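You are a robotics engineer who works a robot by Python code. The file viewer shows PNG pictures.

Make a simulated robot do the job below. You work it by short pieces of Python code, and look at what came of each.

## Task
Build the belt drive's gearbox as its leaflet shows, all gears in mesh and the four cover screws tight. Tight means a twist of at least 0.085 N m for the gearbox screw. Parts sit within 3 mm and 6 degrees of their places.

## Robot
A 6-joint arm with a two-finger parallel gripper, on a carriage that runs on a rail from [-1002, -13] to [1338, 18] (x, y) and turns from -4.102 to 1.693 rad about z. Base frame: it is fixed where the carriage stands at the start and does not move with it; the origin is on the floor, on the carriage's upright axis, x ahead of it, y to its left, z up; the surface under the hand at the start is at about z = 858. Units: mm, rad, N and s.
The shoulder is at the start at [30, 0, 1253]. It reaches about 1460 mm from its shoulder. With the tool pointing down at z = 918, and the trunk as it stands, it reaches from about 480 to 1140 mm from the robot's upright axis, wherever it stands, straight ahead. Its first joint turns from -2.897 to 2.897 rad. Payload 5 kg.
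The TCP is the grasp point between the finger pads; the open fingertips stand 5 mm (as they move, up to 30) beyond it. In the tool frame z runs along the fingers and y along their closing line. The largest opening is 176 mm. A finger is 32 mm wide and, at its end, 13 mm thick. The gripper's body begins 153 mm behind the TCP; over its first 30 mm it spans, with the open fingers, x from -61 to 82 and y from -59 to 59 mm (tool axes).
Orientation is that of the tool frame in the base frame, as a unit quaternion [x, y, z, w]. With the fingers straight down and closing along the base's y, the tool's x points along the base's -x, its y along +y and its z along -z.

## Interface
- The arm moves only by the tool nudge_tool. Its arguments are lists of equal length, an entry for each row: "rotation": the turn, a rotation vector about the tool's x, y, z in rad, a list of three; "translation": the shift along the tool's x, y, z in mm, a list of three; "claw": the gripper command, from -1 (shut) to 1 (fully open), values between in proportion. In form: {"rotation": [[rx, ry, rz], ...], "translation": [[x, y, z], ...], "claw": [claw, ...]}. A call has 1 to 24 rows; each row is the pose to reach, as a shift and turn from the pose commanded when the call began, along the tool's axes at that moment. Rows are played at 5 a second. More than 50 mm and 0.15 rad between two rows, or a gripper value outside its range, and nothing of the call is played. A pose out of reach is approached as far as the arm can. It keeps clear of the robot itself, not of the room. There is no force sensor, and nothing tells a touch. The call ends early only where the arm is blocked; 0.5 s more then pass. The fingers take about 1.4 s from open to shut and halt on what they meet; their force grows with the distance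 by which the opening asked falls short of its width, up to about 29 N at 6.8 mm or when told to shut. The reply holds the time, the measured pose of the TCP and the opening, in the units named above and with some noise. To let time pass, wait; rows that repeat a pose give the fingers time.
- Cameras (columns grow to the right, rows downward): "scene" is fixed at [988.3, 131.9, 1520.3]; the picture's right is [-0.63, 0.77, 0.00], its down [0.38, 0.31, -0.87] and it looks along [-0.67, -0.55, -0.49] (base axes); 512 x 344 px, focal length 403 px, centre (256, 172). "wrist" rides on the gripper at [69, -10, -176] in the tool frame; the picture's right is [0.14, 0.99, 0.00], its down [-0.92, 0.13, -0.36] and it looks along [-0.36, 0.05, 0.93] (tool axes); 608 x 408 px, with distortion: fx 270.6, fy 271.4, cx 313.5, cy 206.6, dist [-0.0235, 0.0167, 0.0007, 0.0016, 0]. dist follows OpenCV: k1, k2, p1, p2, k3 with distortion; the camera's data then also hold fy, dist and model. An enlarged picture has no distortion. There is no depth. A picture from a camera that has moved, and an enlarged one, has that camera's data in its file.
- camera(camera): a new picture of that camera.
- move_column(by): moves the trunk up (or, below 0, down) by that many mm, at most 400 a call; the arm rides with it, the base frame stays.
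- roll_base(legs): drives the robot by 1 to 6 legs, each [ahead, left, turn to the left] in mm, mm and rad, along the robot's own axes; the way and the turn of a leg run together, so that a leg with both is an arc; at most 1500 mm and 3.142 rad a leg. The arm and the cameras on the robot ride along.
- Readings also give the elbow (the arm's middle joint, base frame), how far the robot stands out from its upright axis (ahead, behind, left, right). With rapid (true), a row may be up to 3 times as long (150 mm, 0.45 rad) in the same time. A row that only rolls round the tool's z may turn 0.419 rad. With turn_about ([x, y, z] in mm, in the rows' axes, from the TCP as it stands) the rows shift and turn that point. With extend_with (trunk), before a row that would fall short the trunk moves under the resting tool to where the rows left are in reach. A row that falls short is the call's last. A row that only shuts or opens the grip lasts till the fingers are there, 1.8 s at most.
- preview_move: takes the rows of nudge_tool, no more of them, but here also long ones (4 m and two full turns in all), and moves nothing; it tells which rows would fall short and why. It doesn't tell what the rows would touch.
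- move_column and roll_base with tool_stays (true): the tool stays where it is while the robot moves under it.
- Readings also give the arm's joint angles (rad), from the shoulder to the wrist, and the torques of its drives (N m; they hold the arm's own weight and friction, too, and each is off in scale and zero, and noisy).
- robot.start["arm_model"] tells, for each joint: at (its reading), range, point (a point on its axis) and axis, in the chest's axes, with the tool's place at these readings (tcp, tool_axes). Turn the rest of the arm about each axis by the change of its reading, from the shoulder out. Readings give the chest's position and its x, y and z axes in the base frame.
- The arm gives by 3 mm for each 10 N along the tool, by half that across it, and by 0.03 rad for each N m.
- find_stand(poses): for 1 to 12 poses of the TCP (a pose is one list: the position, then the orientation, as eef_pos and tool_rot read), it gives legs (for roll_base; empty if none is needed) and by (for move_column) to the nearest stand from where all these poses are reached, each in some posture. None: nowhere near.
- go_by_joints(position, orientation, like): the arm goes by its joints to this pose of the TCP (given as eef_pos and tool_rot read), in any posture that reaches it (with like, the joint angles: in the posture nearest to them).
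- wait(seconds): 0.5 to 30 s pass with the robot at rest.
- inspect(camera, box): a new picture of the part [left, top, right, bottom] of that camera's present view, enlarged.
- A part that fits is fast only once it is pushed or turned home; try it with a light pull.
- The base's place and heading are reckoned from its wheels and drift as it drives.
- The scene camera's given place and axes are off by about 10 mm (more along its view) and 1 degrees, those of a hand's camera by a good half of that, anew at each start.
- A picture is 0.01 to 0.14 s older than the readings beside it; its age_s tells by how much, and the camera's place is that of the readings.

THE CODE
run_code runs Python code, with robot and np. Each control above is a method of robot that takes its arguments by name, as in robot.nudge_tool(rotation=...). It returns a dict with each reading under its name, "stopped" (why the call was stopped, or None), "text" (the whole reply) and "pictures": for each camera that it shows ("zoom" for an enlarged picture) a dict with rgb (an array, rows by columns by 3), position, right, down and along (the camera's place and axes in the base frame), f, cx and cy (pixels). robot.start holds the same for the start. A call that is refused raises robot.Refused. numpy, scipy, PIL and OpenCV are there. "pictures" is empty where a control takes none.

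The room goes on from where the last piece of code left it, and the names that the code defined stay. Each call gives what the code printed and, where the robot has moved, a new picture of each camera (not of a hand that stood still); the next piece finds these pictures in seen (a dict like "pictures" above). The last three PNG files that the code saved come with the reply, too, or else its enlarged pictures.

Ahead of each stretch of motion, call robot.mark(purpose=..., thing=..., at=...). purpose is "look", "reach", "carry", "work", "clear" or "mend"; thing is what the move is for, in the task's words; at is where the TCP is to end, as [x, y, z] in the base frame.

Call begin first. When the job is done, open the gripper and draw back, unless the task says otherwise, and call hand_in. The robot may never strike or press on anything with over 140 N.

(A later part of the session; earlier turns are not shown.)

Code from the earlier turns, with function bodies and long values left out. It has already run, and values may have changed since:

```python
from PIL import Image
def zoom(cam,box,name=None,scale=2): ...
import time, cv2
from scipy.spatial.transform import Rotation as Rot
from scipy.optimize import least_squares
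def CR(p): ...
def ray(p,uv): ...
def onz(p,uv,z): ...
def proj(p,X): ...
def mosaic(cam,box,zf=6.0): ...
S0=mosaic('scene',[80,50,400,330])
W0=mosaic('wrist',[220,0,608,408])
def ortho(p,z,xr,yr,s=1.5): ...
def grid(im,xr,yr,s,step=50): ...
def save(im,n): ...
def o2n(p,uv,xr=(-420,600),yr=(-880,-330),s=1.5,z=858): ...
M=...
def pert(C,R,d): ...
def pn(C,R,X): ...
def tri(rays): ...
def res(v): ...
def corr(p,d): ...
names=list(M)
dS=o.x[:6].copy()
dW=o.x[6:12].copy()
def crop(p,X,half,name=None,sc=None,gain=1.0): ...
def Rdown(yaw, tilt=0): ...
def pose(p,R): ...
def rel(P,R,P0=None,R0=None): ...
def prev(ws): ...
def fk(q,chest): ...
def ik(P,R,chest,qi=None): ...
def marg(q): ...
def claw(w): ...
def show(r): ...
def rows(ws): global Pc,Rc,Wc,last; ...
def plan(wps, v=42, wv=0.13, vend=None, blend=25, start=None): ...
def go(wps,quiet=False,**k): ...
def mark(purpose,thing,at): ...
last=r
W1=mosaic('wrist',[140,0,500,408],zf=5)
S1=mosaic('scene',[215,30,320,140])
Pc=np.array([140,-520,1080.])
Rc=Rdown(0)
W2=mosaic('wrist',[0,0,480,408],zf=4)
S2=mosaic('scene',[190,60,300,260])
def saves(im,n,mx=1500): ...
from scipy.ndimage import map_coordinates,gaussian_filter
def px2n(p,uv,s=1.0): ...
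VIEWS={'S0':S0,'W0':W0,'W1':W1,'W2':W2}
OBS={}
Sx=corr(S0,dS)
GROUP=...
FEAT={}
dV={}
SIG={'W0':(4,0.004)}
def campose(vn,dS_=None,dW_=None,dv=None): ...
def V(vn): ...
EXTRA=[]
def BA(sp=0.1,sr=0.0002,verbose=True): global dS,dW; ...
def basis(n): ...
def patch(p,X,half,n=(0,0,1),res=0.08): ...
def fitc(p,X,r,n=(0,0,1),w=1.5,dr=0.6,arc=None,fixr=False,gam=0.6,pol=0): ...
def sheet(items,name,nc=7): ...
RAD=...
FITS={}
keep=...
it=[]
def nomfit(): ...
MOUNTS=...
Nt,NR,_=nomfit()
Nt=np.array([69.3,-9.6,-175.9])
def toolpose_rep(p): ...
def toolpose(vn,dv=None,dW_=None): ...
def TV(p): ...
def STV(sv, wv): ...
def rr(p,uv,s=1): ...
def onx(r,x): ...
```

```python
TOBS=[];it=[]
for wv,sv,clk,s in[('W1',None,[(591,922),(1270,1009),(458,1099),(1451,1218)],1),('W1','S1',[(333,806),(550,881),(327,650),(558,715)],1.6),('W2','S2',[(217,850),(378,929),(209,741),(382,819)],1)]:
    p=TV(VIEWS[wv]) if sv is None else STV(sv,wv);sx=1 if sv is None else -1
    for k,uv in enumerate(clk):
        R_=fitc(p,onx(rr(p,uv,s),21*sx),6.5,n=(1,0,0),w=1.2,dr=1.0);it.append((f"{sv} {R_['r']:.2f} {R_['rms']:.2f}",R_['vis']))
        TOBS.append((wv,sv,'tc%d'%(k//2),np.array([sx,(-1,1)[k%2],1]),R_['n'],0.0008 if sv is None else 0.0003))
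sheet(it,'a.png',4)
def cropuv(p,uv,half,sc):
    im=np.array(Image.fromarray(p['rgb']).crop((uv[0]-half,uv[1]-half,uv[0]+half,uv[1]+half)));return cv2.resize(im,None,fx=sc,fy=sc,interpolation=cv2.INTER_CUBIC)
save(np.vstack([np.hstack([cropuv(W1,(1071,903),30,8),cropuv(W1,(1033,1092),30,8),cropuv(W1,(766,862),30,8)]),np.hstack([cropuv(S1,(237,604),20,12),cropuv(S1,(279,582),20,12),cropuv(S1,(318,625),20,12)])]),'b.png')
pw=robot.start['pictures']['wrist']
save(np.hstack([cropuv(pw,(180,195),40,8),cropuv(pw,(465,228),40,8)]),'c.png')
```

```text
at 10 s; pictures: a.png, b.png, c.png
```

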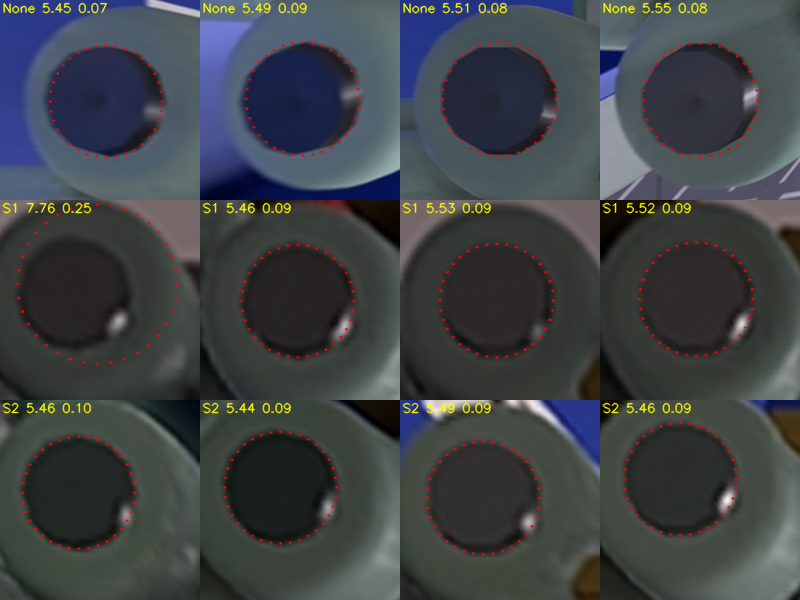

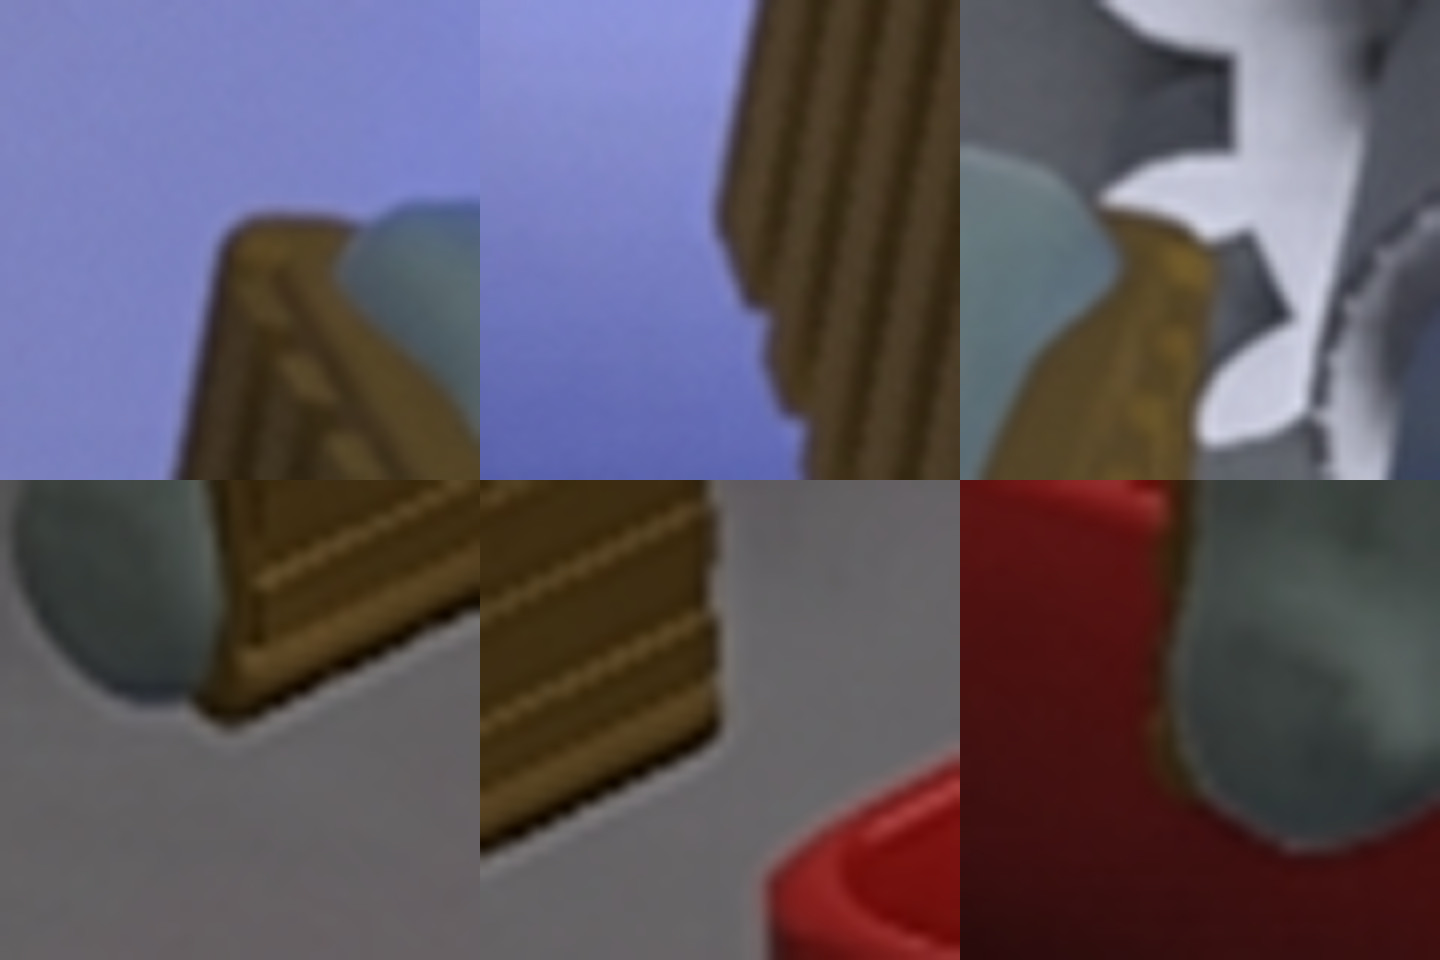

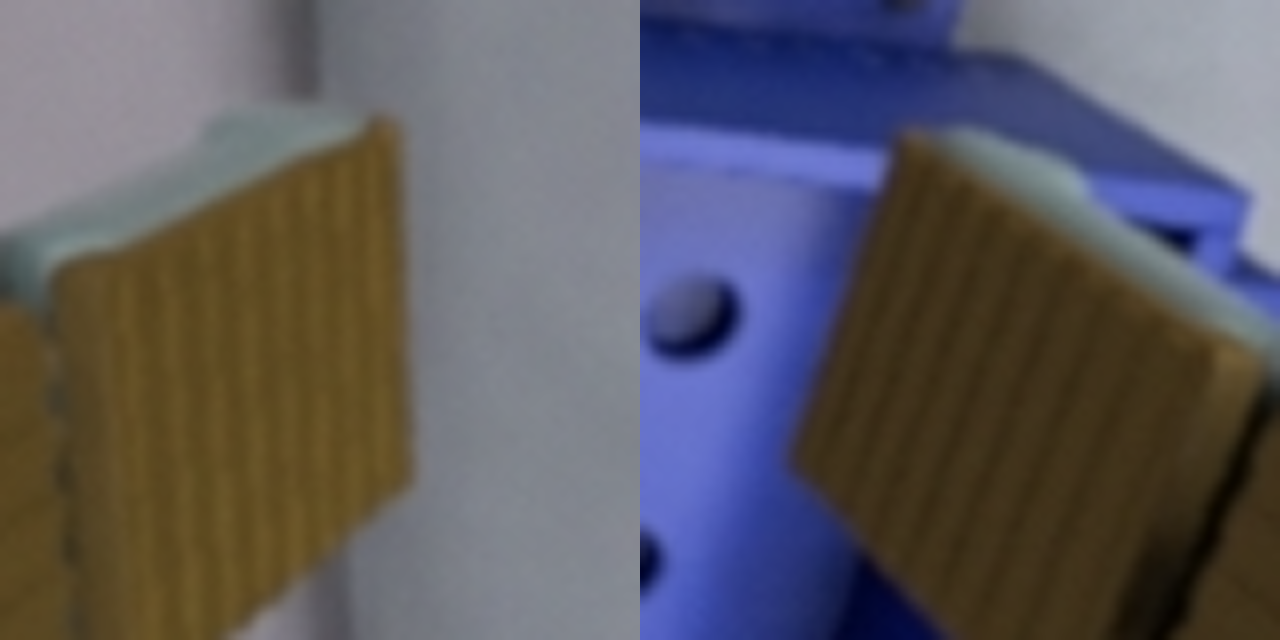

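```python
p=STV('S1','W1');R_=fitc(p,onx(rr(p,(333,806),1.6),-21),5.5,n=(1,0,0),w=1.2,dr=0.3);TOBS[4]=TOBS[4][:4]+(R_['n'],0.0003)
for uv,sg in[((1068.6,901.3),[1,1,1]),((1032.3,1089),[-1,1,1]),((767.6,862.8),[1,-1,1])]: TOBS.append(('W1',None,'tp',np.array(sg),px2n(W1,uv),0.0015))
for uv,sg in[((236.5,603.1),[-1,-1,1]),((278.5,582.8),[1,-1,1])]: TOBS.append(('W1','S1','tp',np.array(sg),px2n(S1,uv),0.0004))
K=np.array([[pw['f'],0,pw['cx']],[0,pw['fy'],pw['cy']],[0,0,1]])
for uv,sg in[((190,170.3),[1,-1,1]),((191.6,215.4),[-1,-1,1]),((457.8,204.9),[1,1,1]),((443.9,246.3),[-1,1,1])]:
    TOBS.append(('W0',None,'tpo',np.array(sg),cv2.undistortPoints(np.array([[uv]],float),K,pw['dist']).ravel(),0.002))
FEAT.update(tc0=np.array([21,39,-30.]),tc1=np.array([21,40,-78.]),tp=np.array([15.5,22.7,22]),tpo=np.array([15.5,88,5.]))
PARAMS=['tc0','tc1','tp','tpo']
def BA(sp=0.1,sr=0.0002,verbose=True,fixed=()):
    global dS,dW
    fs=sorted({k[1] for k in OBS})+PARAMS;vs=sorted({k[0] for k in OBS if k[0][0]=='W'})
    for f in fs:
        if f not in FEAT:
            rs=[(campose(v)[0],campose(v)[1]@np.r_[OBS[v,g][0],1]) for v,g in OBS if g==f]
            FEAT[f]=tri(rs)
    fi={f:i for i,f in enumerate(fs)};allv=sorted({k[0] for k in OBS})
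    byv={v:([fi[k[1]] for k in OBS if k[0]==v],np.array([OBS[k][0] for k in OBS if k[0]==v]),np.array([OBS[k][1] for k in OBS if k[0]==v]),[k for k in OBS if k[0]==v]) for v in allv}
    gi=[[fi[m] for m in g if m in fi] for g in GROUP.values()];gi=[g for g in gi if len(g)>1]
    nv=len(vs);X0=np.array([FEAT[f] for f in fs])
    base={}
    for v in allv:
        C,R=CR(VIEWS[v]);U,_,Vt=np.linalg.svd(R);base[v]=(C,U@Vt)
    cache={}
    def res(x):
        X=x[12+6*nv:].reshape(-1,3);out=[];key=x[:12+6*nv].tobytes()
        if key not in cache:
            if len(cache)>2000: cache.clear()
            cp={v:(pert(*base[v],x[:6]) if v[0]=='S' else pert(*pert(*base[v],x[6:12]),x[12+6*vs.index(v):18+6*vs.index(v)])) for v in allv}
            cache[key]=(cp,pert(Nt,NR,x[6:12]))
        cp,(Cm,Rm)=cache[key]
        for v in allv:
            I,ob,sg,_=byv[v];out.append(((pn(*cp[v],X[I])-ob)/sg[:,None]).ravel())
        for wv,sv,f,sg,ob,s in TOBS:
            Xt=X[fi[f]]*sg
            if sv is None: out.append((pn(Cm,Rm,Xt)-ob)/s)
            else:
                C,R=cp[wv];Xw=C+R@(Rm.T@(Xt-Cm));out.append((pn(*cp['S0'],Xw)-ob)/s)
        out.append(np.array([(X[fi['tp']][1]-22.7)/0.2,(X[fi['tpo']][1]-87.95)/0.2,(X[fi['tp']][0]-X[fi['tpo']][0])/0.3,(X[fi['tpo']][2]-5)/1.0]))
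        for i,v in enumerate(vs):
            a,b=SIG.get(v,(sp,sr));out+= [x[12+6*i:15+6*i]/a,x[15+6*i:18+6*i]/b]
        out+=[x[:3]/12,x[3:6]/0.015,x[6:9]/4,x[9:12]/0.008,(X-X0).ravel()/300]
        for g in gi: out.append((X[g,2]-X[g,2].mean())/0.05)
        return np.concatenate(out)
    x0=np.r_[dS,dW,np.concatenate([dV.get(v,np.zeros(6)) for v in vs]),X0.ravel()]
    o=least_squares(res,x0,loss='soft_l1',x_scale='jac',max_nfev=60)
    dS=o.x[:6].copy();dW=o.x[6:12].copy()
    for i,v in enumerate(vs): dV[v]=o.x[12+6*i:18+6*i].copy()
    for f,X in zip(fs,o.x[12+6*nv:].reshape(-1,3)): FEAT[f]=X.copy()
    cov=np.linalg.pinv(o.jac.T@o.jac);sd=np.sqrt(np.diag(cov))
    if verbose:
        print('cost',o.cost,'n',len(o.fun)-len(x0)-X0.size);print('dS',dS[:3],dS[3:]*1000,'sd',sd[:3],sd[3:6]*1000);print('dW',dW[:3],dW[3:]*1000,'sd',sd[6:9],sd[9:12]*1000)
        for v in vs: print(v,dV[v][:3],dV[v][3:]*1000)
        i=0
        for k in [k for v in allv for k in byv[v][3]]+[t[:4] for t in TOBS]:
            if np.abs(o.fun[i:i+2]).max()>2: print('big',k,o.fun[i:i+2])
            i+=2
    return o
o=BA(sp=0.4,sr=0.001)
for f in sorted(FEAT): print(f,FEAT[f])
print(toolpose('W1'),toolpose('W2'),toolpose_rep(W1),toolpose_rep(W2))
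```

```text
cost 20.054969183172467 n 159
dS [ 6.316 -4.708 -2.099] [-4.249  3.162 -1.058] sd [1.342 1.305 2.508] [0.708 1.179 0.855]
dW [-5.535 -2.397 12.554] [ 0.668 -5.523  6.207] sd [0.193 0.465 1.092] [1.185 1.113 0.964]
W0 [-0.576  0.147  0.034] [ 0.252 -1.412 -0.52 ]
W1 [ 0.145  0.456 -0.226] [-0.893  0.818 -0.629]
W2 [-0.143 -0.456  0.234] [ 0.774 -0.034  1.005]
ax1 [ 374.118 -569.991  938.062]
ax2 [ 439.214 -569.072  937.578]
b1 [ 413.639 -456.606  874.636]
b2 [ 397.664 -384.543  874.632]
cA1 [ 164.754 -652.699  878.629]
cA2 [ 107.412 -653.456  878.621]
cIN [ 217.144 -652.036  878.621]
cOUT [  45.042 -654.301  878.615]
cs1 [ 241.704 -717.573  878.621]
cs2 [  12.212 -720.604  878.619]
cs3 [ 239.974 -585.85   878.614]
cs4 [  10.499 -588.915  878.626]
fb1 [ 292.476 -455.893  863.21 ]
fb2 [ 291.81  -406.445  863.21 ]
h1 [ 224.282 -432.4    864.656]
h2 [ 171.835 -433.149  864.66 ]
h3 [ 114.433 -433.909  864.656]
h4 [  52.078 -434.743  864.653]
hold [-125.285 -511.934  873.876]
ins [ 164.242 -536.821  957.108]
k1 [ 573.183 -507.591  867.944]
k2 [ 572.542 -457.702  867.944]
k3 [ 571.891 -407.817  867.945]
k4 [ 571.205 -357.939  867.943]
l1 [ 248.715 -497.888  926.768]
l2 [  19.297 -500.943  926.766]
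l3 [ 247.043 -366.124  926.767]
l4 [  17.548 -369.276  926.767]
osp1 [ 596.565 -322.128  870.104]
rv1 [-108.61  -741.811  856.554]
rv2 [-110.581 -580.464  856.551]
rv3 [ 275.504 -575.341  856.552]
rvA [ 343.812 -591.416  856.551]
rvB [ 340.263 -330.043  856.552]
rvC [ 605.16  -588.023  856.556]
scr1 [ 298.615 -622.793  872.448]
scr2 [ 468.451 -461.746  880.061]
scr3 [ 474.09  -552.681  879.948]
scr4 [ 286.202 -474.429  872.525]
sg [-256.689 -383.841  882.57 ]
ssp [ 281.357 -526.269  875.627]
tc0 [ 17.121  40.675 -14.086]
tc1 [ 17.125  41.996 -63.973]
tp [15.633 22.821 30.17 ]
tpo [15.703 88.068  4.754]
(array([ 141.335, -520.785, 1081.758]), array([[-1.   ,  0.001, -0.002],
       [ 0.001,  1.   , -0.001],
       [ 0.002, -0.001, -1.   ]])) (array([ 397.917, -378.13 ,  976.673]), array([[-1.   ,  0.001, -0.003],
       [ 0.001,  1.   , -0.002],
       [ 0.003, -0.002, -1.   ]])) (array([ 140.892, -521.139, 1081.322]), array([[-1.   ,  0.001, -0.002],
       [ 0.001,  1.   , -0.001],
       [ 0.002, -0.001, -1.   ]])) (array([ 398.356, -377.916,  977.104]), array([[-1.   ,  0.   , -0.003],
       [ 0.   ,  1.   , -0.002],
       [ 0.003, -0.002, -1.   ]]))
at 10 s; pictures: none, as the robot has not moved
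```

```python
import inspect as _i
DIST=[('h1','h4',172.5),('cIN','cOUT',172.5),('k1','k4',150.),('cs1','cs2',230.),('l1','l2',230.)]
def BA(sp=0.4,sr=0.001,verbose=True):
    global dS,dW
    fs=sorted({k[1] for k in OBS})+PARAMS;vs=sorted({k[0] for k in OBS if k[0][0]=='W'})
    for f in fs:
        if f not in FEAT:
            rs=[(campose(v)[0],campose(v)[1]@np.r_[OBS[v,g][0],1]) for v,g in OBS if g==f]
            FEAT[f]=tri(rs)
    fi={f:i for i,f in enumerate(fs)};allv=sorted({k[0] for k in OBS})
    byv={v:([fi[k[1]] for k in OBS if k[0]==v],np.array([OBS[k][0] for k in OBS if k[0]==v]),np.array([OBS[k][1] for k in OBS if k[0]==v]),[k for k in OBS if k[0]==v]) for v in allv}
    gi=[[fi[m] for m in g if m in fi] for g in GROUP.values()];gi=[g for g in gi if len(g)>1]
    nv=len(vs);X0=np.array([FEAT[f] for f in fs])
    base={}
    for v in allv:
        C,R=CR(VIEWS[v]);U,_,Vt=np.linalg.svd(R);base[v]=(C,U@Vt)
    cache={}
    def res(x):
        X=x[12+6*nv:].reshape(-1,3);out=[];key=x[:12+6*nv].tobytes()
        if key not in cache:
            if len(cache)>2000: cache.clear()
            cp={v:(pert(*base[v],x[:6]) if v[0]=='S' else pert(*pert(*base[v],x[6:12]),x[12+6*vs.index(v):18+6*vs.index(v)])) for v in allv}
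            cache[key]=(cp,pert(Nt,NR,x[6:12]))
        cp,(Cm,Rm)=cache[key]
        for v in allv:
            I,ob,sg,_=byv[v];out.append(((pn(*cp[v],X[I])-ob)/sg[:,None]).ravel())
        for wv,sv,f,sg,ob,s in TOBS:
            Xt=X[fi[f]]*sg
            if sv is None: out.append((pn(Cm,Rm,Xt)-ob)/s)
            else:
                C,R=cp[wv];Xw=C+R@(Rm.T@(Xt-Cm));out.append((pn(*cp['S0'],Xw)-ob)/s)
        out.append(np.array([(X[fi['tp']][1]-22.7)/0.2,(X[fi['tpo']][1]-87.95)/0.2,(X[fi['tp']][0]-X[fi['tpo']][0])/0.3,(X[fi['tpo']][2]-5)/0.3]))
        out.append(np.array([(np.linalg.norm(X[fi[a]]-X[fi[b]])-d)/0.1 for a,b,d in DIST]))
        for i,v in enumerate(vs):
            a,b=SIG.get(v,(sp,sr));out+= [x[12+6*i:15+6*i]/a,x[15+6*i:18+6*i]/b]
        out+=[x[:3]/12,x[3:6]/0.015,x[6:9]/np.array([6,6,12]),x[9:12]/0.008,(X-X0).ravel()/300]
        for g in gi: out.append((X[g,2]-X[g,2].mean())/0.05)
        return np.concatenate(out)
    x0=np.r_[dS,dW,np.concatenate([dV.get(v,np.zeros(6)) for v in vs]),X0.ravel()]
    o=least_squares(res,x0,loss='soft_l1',x_scale='jac',max_nfev=60)
    dS=o.x[:6].copy();dW=o.x[6:12].copy()
    for i,v in enumerate(vs): dV[v]=o.x[12+6*i:18+6*i].copy()
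    for f,X in zip(fs,o.x[12+6*nv:].reshape(-1,3)): FEAT[f]=X.copy()
    cov=np.linalg.pinv(o.jac.T@o.jac);sd=np.sqrt(np.diag(cov))
    if verbose:
        print('cost',o.cost,'n',len(o.fun)-len(x0)-X0.size);print('dS',dS[:3],dS[3:]*1000,'sd',sd[:3],sd[3:6]*1000);print('dW',dW[:3],dW[3:]*1000,'sd',sd[6:9],sd[9:12]*1000)
        for v in vs: print(v,dV[v][:3],dV[v][3:]*1000)
        i=0
        for k in [k for v in allv for k in byv[v][3]]+[t[:4] for t in TOBS]:
            if np.abs(o.fun[i:i+2]).max()>2: print('big',k,o.fun[i:i+2])
            i+=2
    return o
o=BA()
for f in ['b1','b2','h1','h2','h3','h4','l1','tc0','tc1','tp','tpo','rvB']: print(f,FEAT[f])
print(toolpose('W2'))
for k in(0,1):
    for sy in(-1,1):
        R_=fitc(TV(W1),FEAT['tc%d'%k]*[1,sy,1],5.5,n=(1,0,0),w=.5,dr=1.0);R2=fitc(STV('S2','W2'),FEAT['tc%d'%k]*[-1,sy,1],5.5,n=(1,0,0),w=.5,dr=.5);print(R_['r'],R2['r'])
def circ(X,r,n=(0,0,1),N=60):
    a,b,n=basis(n);t=np.linspace(0,2*np.pi,N,endpoint=False)[:,None];return np.asarray(X)+r*(np.cos(t)*a+np.sin(t)*b)
def over(p,X,halfmm,curves=(),size=500,gain=1.0):
    half=halfmm*p['f']/((np.asarray(X)-p['position'])@p['along']);u,v=proj(p,X);sc=size/(2*half)
    Mx=np.array([[sc,0,size/2-0.5-sc*(u-0.5)],[0,sc,size/2-0.5-sc*(v-0.5)]])
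    im=cv2.warpAffine(p['rgb'],Mx,(size,size),flags=cv2.INTER_CUBIC)
    if gain!=1: im=(255*(im/255.)**(1/gain)).astype(np.uint8)
    cols=[(255,0,0),(0,255,255),(255,0,255),(0,255,0),(255,255,255)]
    for i,c in enumerate(curves):
        for q in (proj(p,np.atleast_2d(c))-[u,v])*sc+size/2-0.5: cv2.circle(im,(int(q[0]*16),int(q[1]*16)),16,cols[i%5],-1,cv2.LINE_AA,4)
    return im
X=FEAT['b2'];cv=[circ(X,14),circ(X-[0,0,8],14),circ(X-[0,0,18],10)]
save(np.hstack([over(V(v),X-[0,0,8],24,cv,gain=1.5) for v in['S0','W0','W1']]),'a.png')
```

```text
cost 18.295154927215815 n 164
dS [ 6.267 -4.335 -4.14 ] [-4.313  3.203 -0.999] sd [1.312 1.05  0.849] [0.704 1.163 0.84 ]
dW [-5.55  -2.557 12.605] [ 0.604 -5.49   6.25 ] sd [0.189 0.297 0.566] [1.162 1.098 0.967]
W0 [-0.848 -0.451 -0.424] [ 0.339 -1.502 -0.487]
W1 [ 0.069  0.252 -0.42 ] [-0.799  0.717 -0.601]
W2 [-0.066 -0.246  0.454] [ 0.767 -0.007  1.032]
b1 [ 413.953 -456.636  873.865]
b2 [ 397.95  -384.425  873.861]
h1 [ 224.154 -432.384  863.895]
h2 [ 171.648 -433.115  863.896]
h3 [ 114.13  -433.871  863.892]
h4 [  51.658 -434.699  863.888]
l1 [ 248.746 -497.973  926.078]
tc0 [ 17.141  40.759 -13.677]
tc1 [ 17.149  42.08  -63.673]
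tp [15.657 22.851 30.644]
tpo [15.724 88.118  4.996]
rvB [ 340.434 -329.807  855.73 ]
(array([ 398.181, -378.013,  976.543]), array([[-1.   ,  0.001, -0.003],
       [ 0.001,  1.   , -0.002],
       [ 0.003, -0.002, -1.   ]]))
5.527058182545879 5.512715591767975
5.629855656609696 5.4894445669632885
5.433765162969617 5.54549616315124
5.558937028910565 5.51268710554727
at 10 s; pictures: a.png
```

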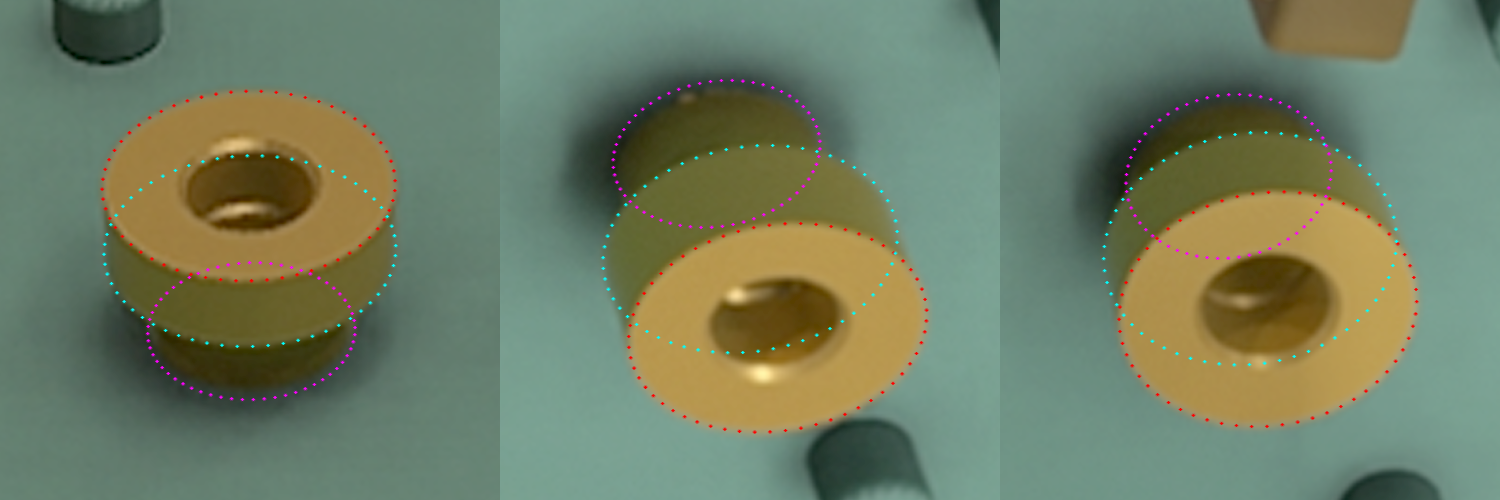

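```python
OFF=toolpose('W2')[0]-Pc;print(OFF)
ROFF=Rot.from_rotvec([-0.0015,0.0028,0])
def cmd(P,R=None,w=None): return (None if P is None else np.array(P,float)-OFF,None if R is None else ROFF.inv()*R,w)
def snap(X,half_px=45,cam='wrist'):
    # zoomed picture round the base-frame point X, with corrected camera
    p=corr(robot.camera(camera=cam)['pictures'][cam],dW if cam=='wrist' else dS)
    u,v=proj(p,X);W_,H_=(608,408) if cam=='wrist' else (512,344)
    hw=half_px*W_/H_;u=np.clip(u,hw,W_-hw);v=np.clip(v,half_px,H_-half_px)
    z=robot.inspect(camera=cam,box=[int(u-hw),int(v-half_px),int(u+hw),int(v+half_px)])['pictures']['zoom'];z['cam']=cam
    return z
def WV(p): return corr(p,dW)
def SV(p): return corr(p,dS)
def tool_now(r=None):
    p=(r or last)['pictures'].get('wrist') or robot.camera(camera='wrist')['pictures']['wrist']
    P,R=toolpose_rep(p);return P,Rot.from_matrix(R)
def rep():
    P,R=tool_now();print('tool',P,'off',P-Pc,'rot off mrad',(R*Rc.inv()).as_rotvec()*1000);return P,R
mark('reach','first bushing',[398,-384.4,898])
r=go([cmd([398,-384.4,935],Rdown(0),42),cmd([398,-384.4,898])],v=30,vend=6)
P,R=rep()
z=snap(FEAT['b2']);f=fitc(WV(z),FEAT['b2'],14,w=2);print(f['X'],f['r'],f['rms'])
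zs=snap(FEAT['b2'],29,'scene')
save(np.hstack([over(WV(z),FEAT['b2'],30,[circ(f['X'],14)]),over(SV(zs),FEAT['b2'],40,[circ(FEAT['b2'],14)],gain=1.4)]),'a.png')
```

```text
[ 1.181 -0.013  1.543]
t 10.9 pos [ 398.1 -382.8  895.2] err [ 1.281  1.587 -1.257] roterr [0.    0.003 0.   ] w 42.2 chest [94.7, 0.9, 1034.0] stop None
   q [0.951, 0.305, 0.0, 2.414, 0.0, 0.426, -0.953] tq [5.4, -36.02, 3.06, -15.45, 0.02, -0.15, 0.01]
tool [ 397.914 -382.899  896.224] off [ 1.095  1.488 -0.233] rot off mrad [-1.346  1.037 -0.374]
[ 395.905 -382.518  873.861] 14.537564744826927 0.10531085003102435
at 11 s; pictures: scene, wrist, a.png
```

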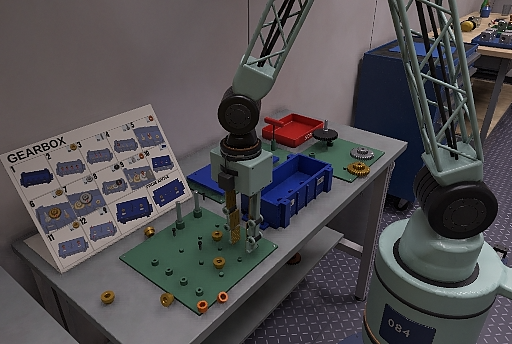

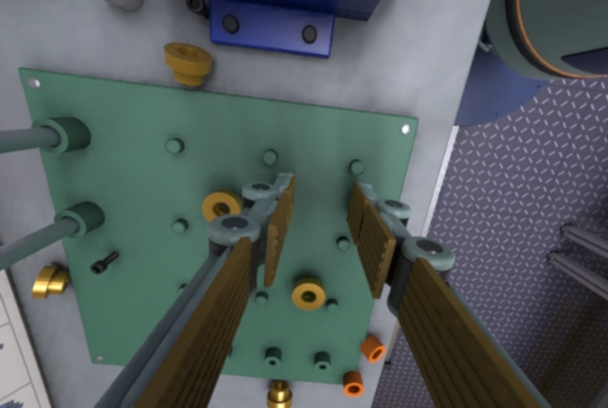

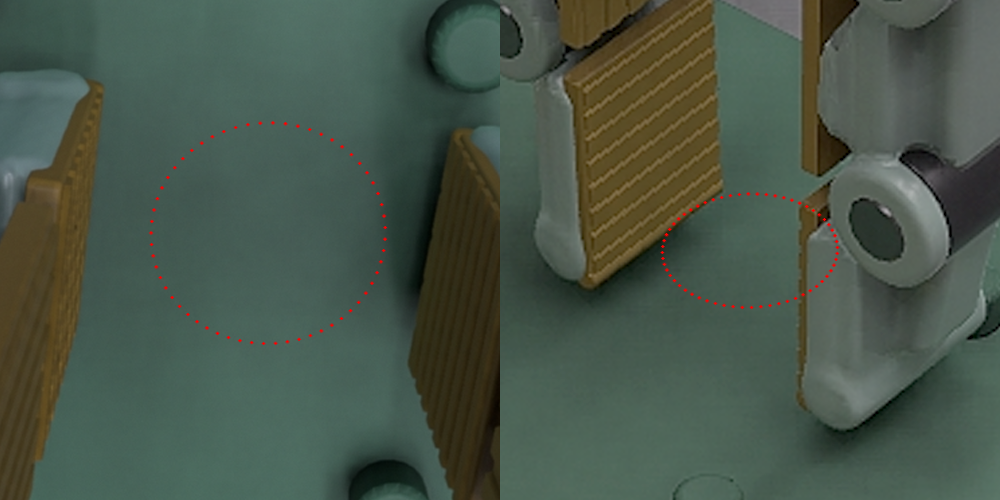

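```python
W3=mosaic('wrist',[0,0,480,408],zf=4);S3=mosaic('scene',[80,100,400,330])
VIEWS['W3']=W3;VIEWS['S3']=S3
print(saves(W3['rgb'],'a.png'))
a=ortho(V('S0'),856,(-350,760),(-760,-280),1.3);b=ortho(V('S3'),856,(-350,760),(-760,-280),1.3)
save(np.vstack([b,np.clip(3*np.abs(a.astype(int)-b),0,255).astype(np.uint8)]),'b.png')
```

```text
0.7841087297438578
at 11 s; pictures: a.png, b.png
```

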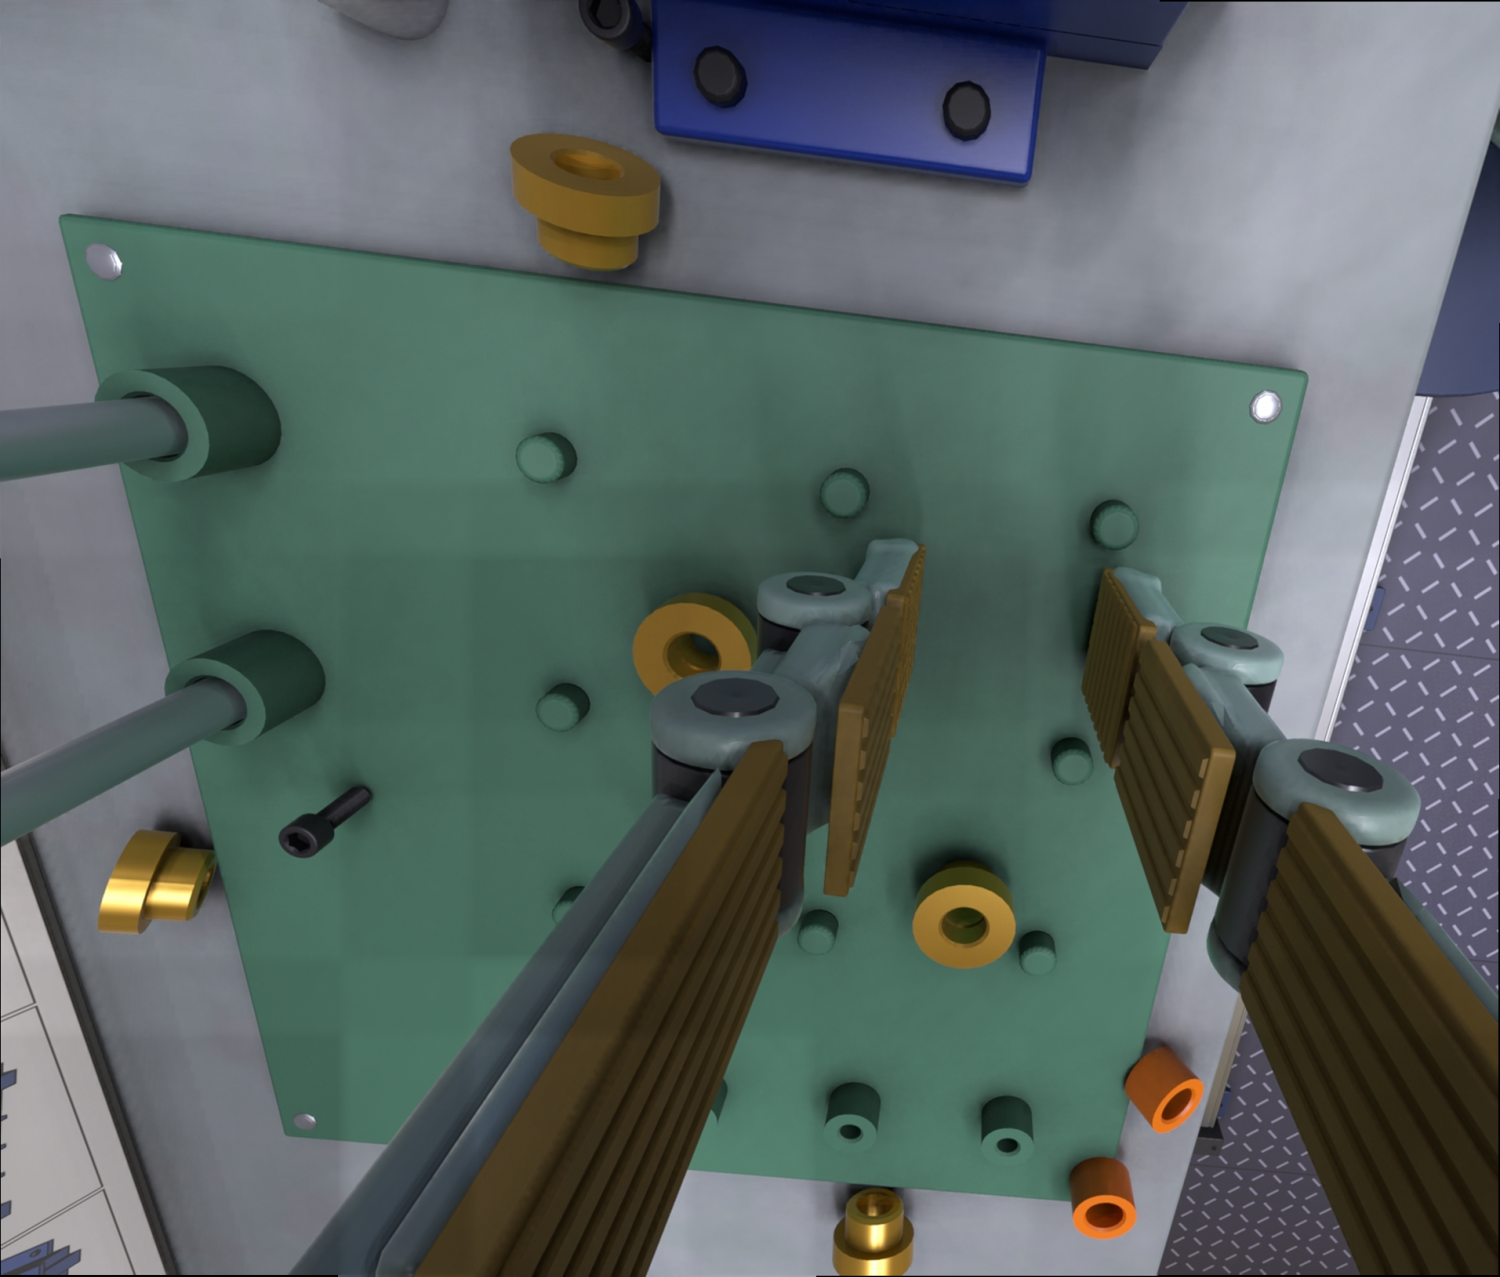

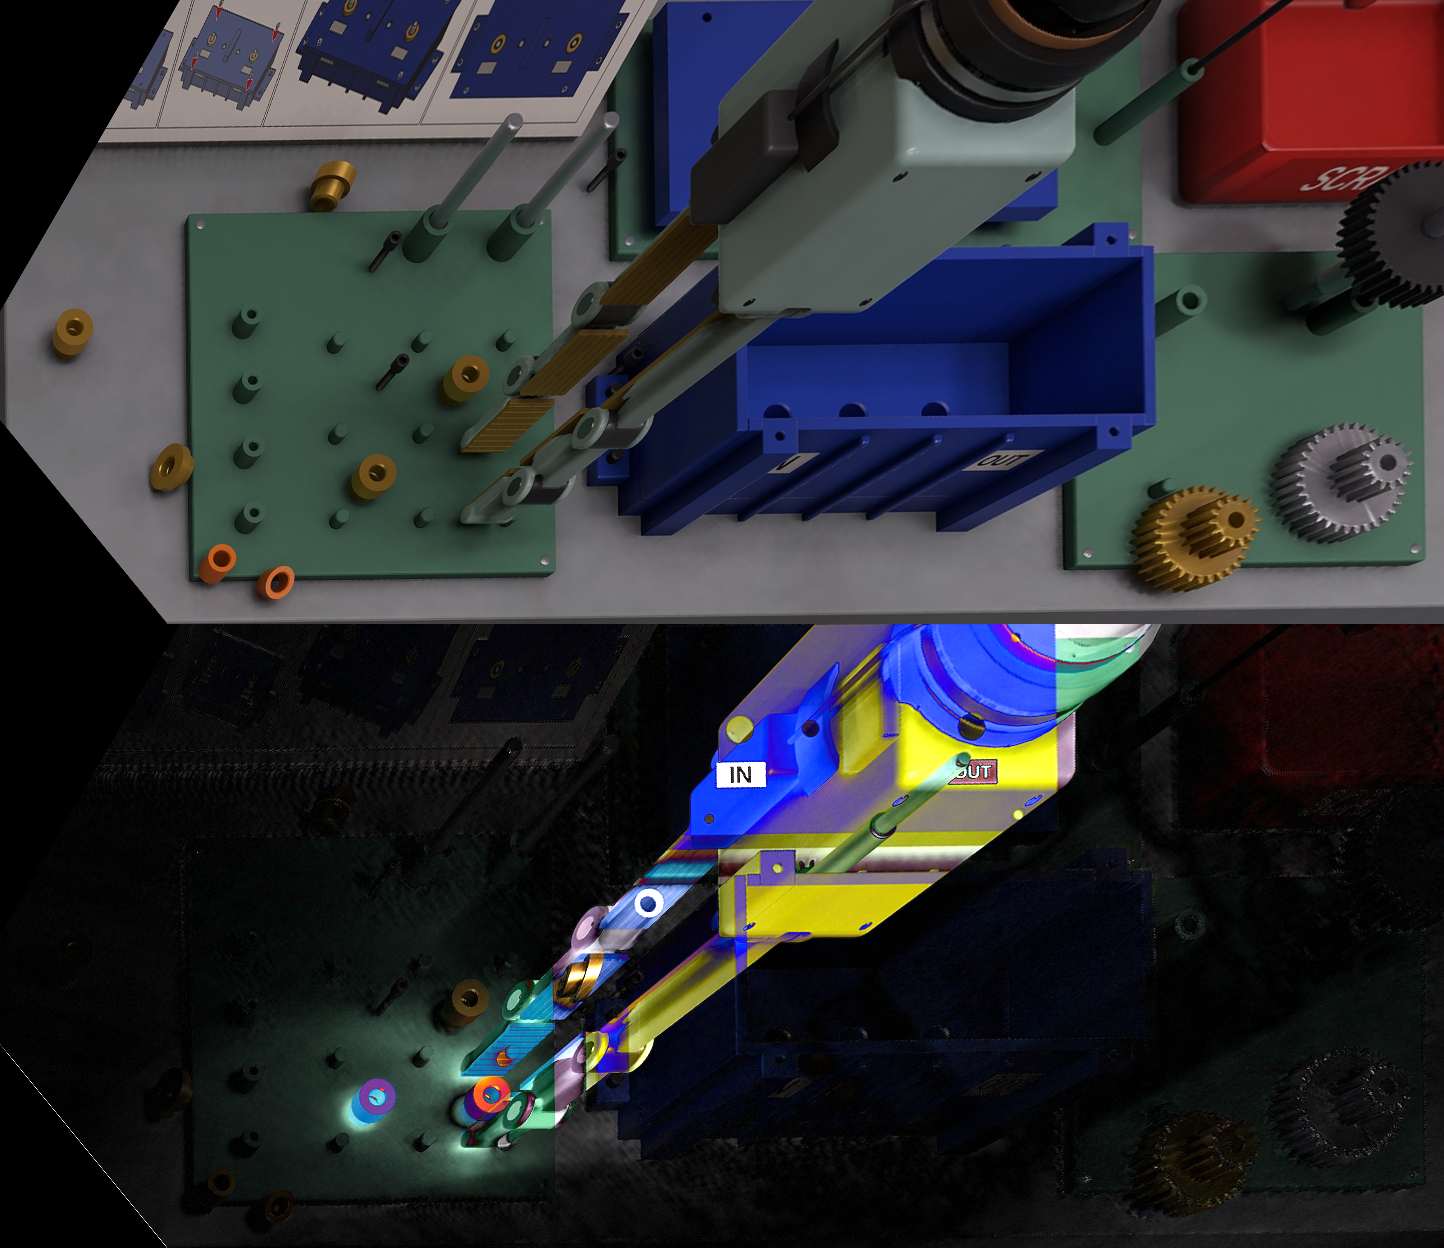

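```python
def addobs(vn,fs,name=None,w=1.5):
    it=[]
    for f in fs:
        arc=None
        if not isinstance(f,str): f,arc=f
        h=f in('h1','h2','h3','h4')
        R_=fitc(V(vn),FEAT[f],11.05 if h else RAD[f],w=w,dr=0.25,arc=arc,fixr=h or arc is not None)
        sg=0.00012 if vn[0]=='S' else 0.0002
        if f[0] in'lk' or f=='hold' or arc is not None: sg*=2.5
        if f[:2] in('fb','rv'): sg=0.001
        OBS[vn,f]=(R_['n'],sg);it.append((f"{vn} {f} r{R_['r']:.2f} e{R_['rms']:.2f}",R_['vis']))
    if name: sheet(it,name)
    return it
RAD.update(ssp=10.55,osp1=10.5,l1=3.0,l2=3.0,l3=3.0,l4=3.0,k1=3.2,k2=3.2,k3=3.2,k4=3.2,cs1=3.4,cs2=3.4,cs3=3.4,cs4=3.4,cA1=6.2,cA2=6.2,b2n=14.0,hold=6.45,sg=6.05)
s=0.7841087
FEAT['b2n']=onz(V('W3'),(964/s,925/s),FEAT['b2'][2]);GROUP['b'].append('b2n')
it=addobs('W3',['b2n','k3','k4','osp1','fb1','fb2'])+addobs('S3',['b2n'])
for n,uv in dict(rvA=(104,262),rvB=(1266,407),rvC=(304,1121),scr3=(298,840),scr4=(606,9)).items(): OBS['W3',n]=(px2n(W3,uv,s),0.0012)
OBS['W3','pg1']=(px2n(W3,(1038,956),s),0.002);OBS['W1','pg1']=(px2n(W1,(1170,1737)),0.002);OBS['S0','pg1']=(o2n(Sx,(772,832),(250,800),(-700,-250),2.5),0.001)
sheet(it,'a.png')
o=BA()
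for f in ['b1','b2n','pg1','h1','h4','tp']: print(f,FEAT[f])
print(toolpose('W3')[0],toolpose_rep(W3)[0])
```

```text
cost 24.52036370373294 n 189
dS [ 6.555 -4.34  -4.546] [-4.344  2.916 -1.119] sd [1.184 0.954 0.809] [0.691 1.097 0.81 ]
dW [-5.651 -2.447 12.59 ] [ 1.206 -4.895  6.184] sd [0.183 0.294 0.566] [1.145 1.051 0.958]
W0 [-0.802 -0.244 -0.415] [-0.307 -1.852 -0.664]
W1 [ 0.156  0.46  -0.454] [-1.403  0.448 -0.748]
W2 [ 0.118 -0.029  0.411] [ 0.196 -0.208  0.94 ]
W3 [-0.335 -0.37   0.022] [1.131 0.806 0.138]
b1 [ 414.222 -456.412  874.009]
b2n [ 483.711 -382.416  874.009]
pg1 [ 501.453 -358.654  861.726]
h1 [ 224.391 -432.225  864.048]
h4 [  51.894 -434.591  864.041]
tp [15.665 22.854 30.667]
[ 397.421 -383.16   895.998] [ 397.914 -382.899  896.224]
at 11 s; pictures: a.png
```

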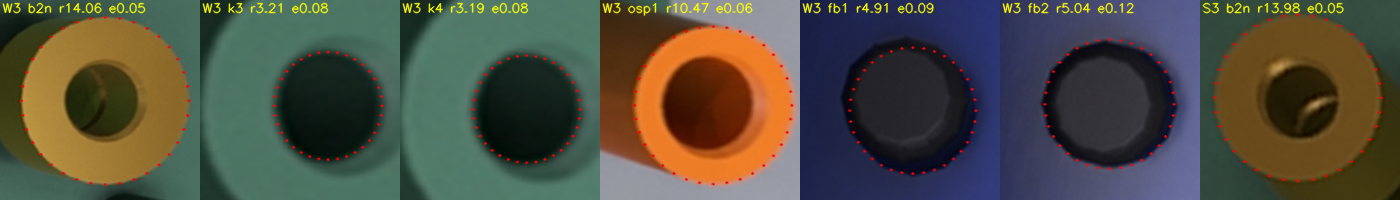

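```python
OFF=np.array([0.9,0.9,0.3]);ROFF=Rot.from_rotvec([-0.001,0.002,0])
mark('reach','first bushing',[483.7,-382.4,898])
r=go([cmd([415,-382.6,915],Rdown(0),42),cmd([478,-382.4,915]),cmd([483.7,-382.4,898])],v=30,vend=6)
def intool(X,r,n=(0,0,-1),zt=None,half=40,w=2.5,dr=0.6,arc=None,fixr=False,z=None):
    # fit a circle (tool frame guess X) in a wrist zoom; returns the fit in the tool frame
    P,R=tool_now();z=z or snap(P+R.apply(X),half);f=fitc(TV(z),X,r,n=n,w=w,dr=dr,arc=arc,fixr=fixr);f['z']=z;return f
P,R=rep()
f=intool(R.inv().apply(FEAT['b2n']-P),14);print(f['X'],f['r'],f['rms'])
zs=snap(FEAT['b2n'],29,'scene')
save(np.hstack([over(TV(f['z']),f['X'],30,[circ(f['X'],14)]),over(SV(zs),FEAT['b2n'],40,[circ(FEAT['b2n'],14)],gain=1.4)]),'a.png')
```

```text
t 12.6 pos [ 485.3 -382.   897.5] err [ 2.5  1.3 -0.2] roterr [-0.001  0.002  0.   ] w 42.2 chest [94.6, 0.9, 1034.0] stop None
   q [0.817, 0.356, 0.0, 2.302, -0.003, 0.485, -0.817] tq [4.56, -39.55, 2.83, -16.49, 0.04, -0.09, 0.08]
tool [ 483.628 -381.711  897.537] off [ 0.828  1.589 -0.163] rot off mrad [ 0.271  3.086 -1.931]
[-0.133  0.783 23.527] 13.977417625711148 0.040298715426936006
at 13 s; pictures: scene, wrist, a.png
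```

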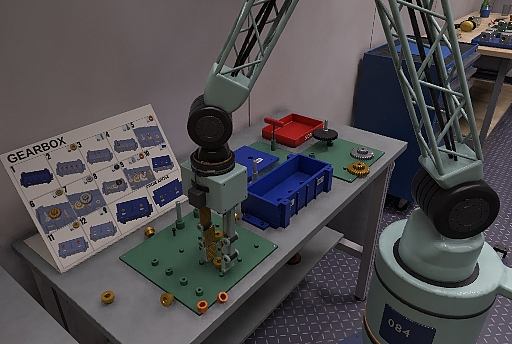

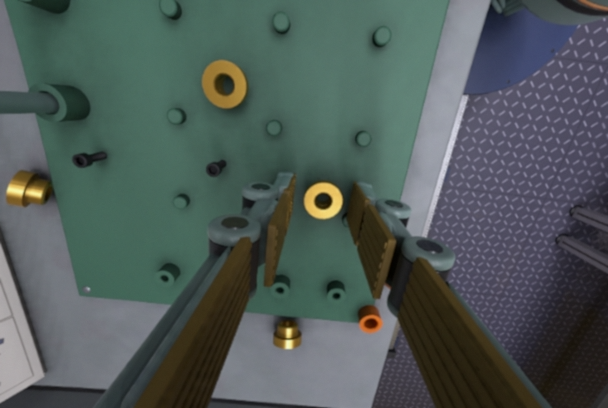

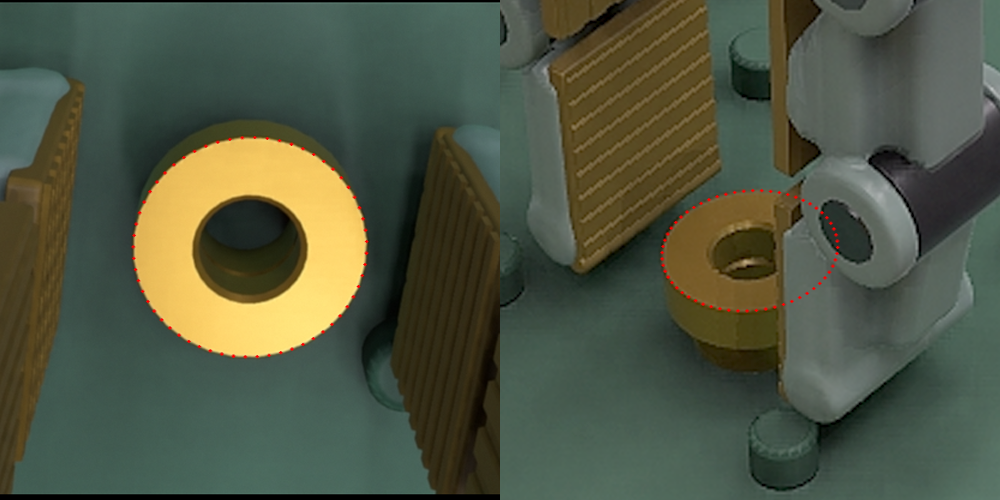

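```python
def grip(w): 
    r=rows([(Pc.copy(),Rc,w)]);print('grip',r['grip_width'],'t',r['time_s']);return r
r=grip(0)
h=FEAT['h1']
mark('carry','first bushing',[h[0],h[1],914])
r=go([cmd([483,-383,945]),cmd([400,-400,990]),cmd([h[0],h[1],990]),cmd([h[0],h[1],914])],vend=8,blend=35)
P,R=rep()
W4=mosaic('wrist',[150,0,500,300],zf=4.5);VIEWS['W4']=W4
saves(W4['rgb'],'a.png')
f=intool([0,0,23.5],14,z=W4);print(f['X'],f['r'],f['rms']);save(over(TV(W4),f['X'],30,[circ(f['X'],14)]),'b.png')
```

```text
grip 27.9 t 13.5
t 16.5 pos [ 225.6 -432.6  914.2] err [2.109 0.525 0.5  ] roterr [0.001 0.002 0.   ] w 27.9 chest [94.7, 0.8, 1034.0] stop None
   q [1.342, 0.246, 0.0, 2.447, -0.003, 0.452, -1.34] tq [4.83, -34.3, 2.86, -16.05, 0.0, -0.08, 0.04]
tool [ 224.325 -432.454  916.052] off [0.834 0.672 2.352] rot off mrad [ 0.024  1.397 -1.923]
[-0.342 -0.103 23.5  ] 13.963299309297822 0.06447087273966468
at 17 s; pictures: scene, wrist, a.png, b.png
```

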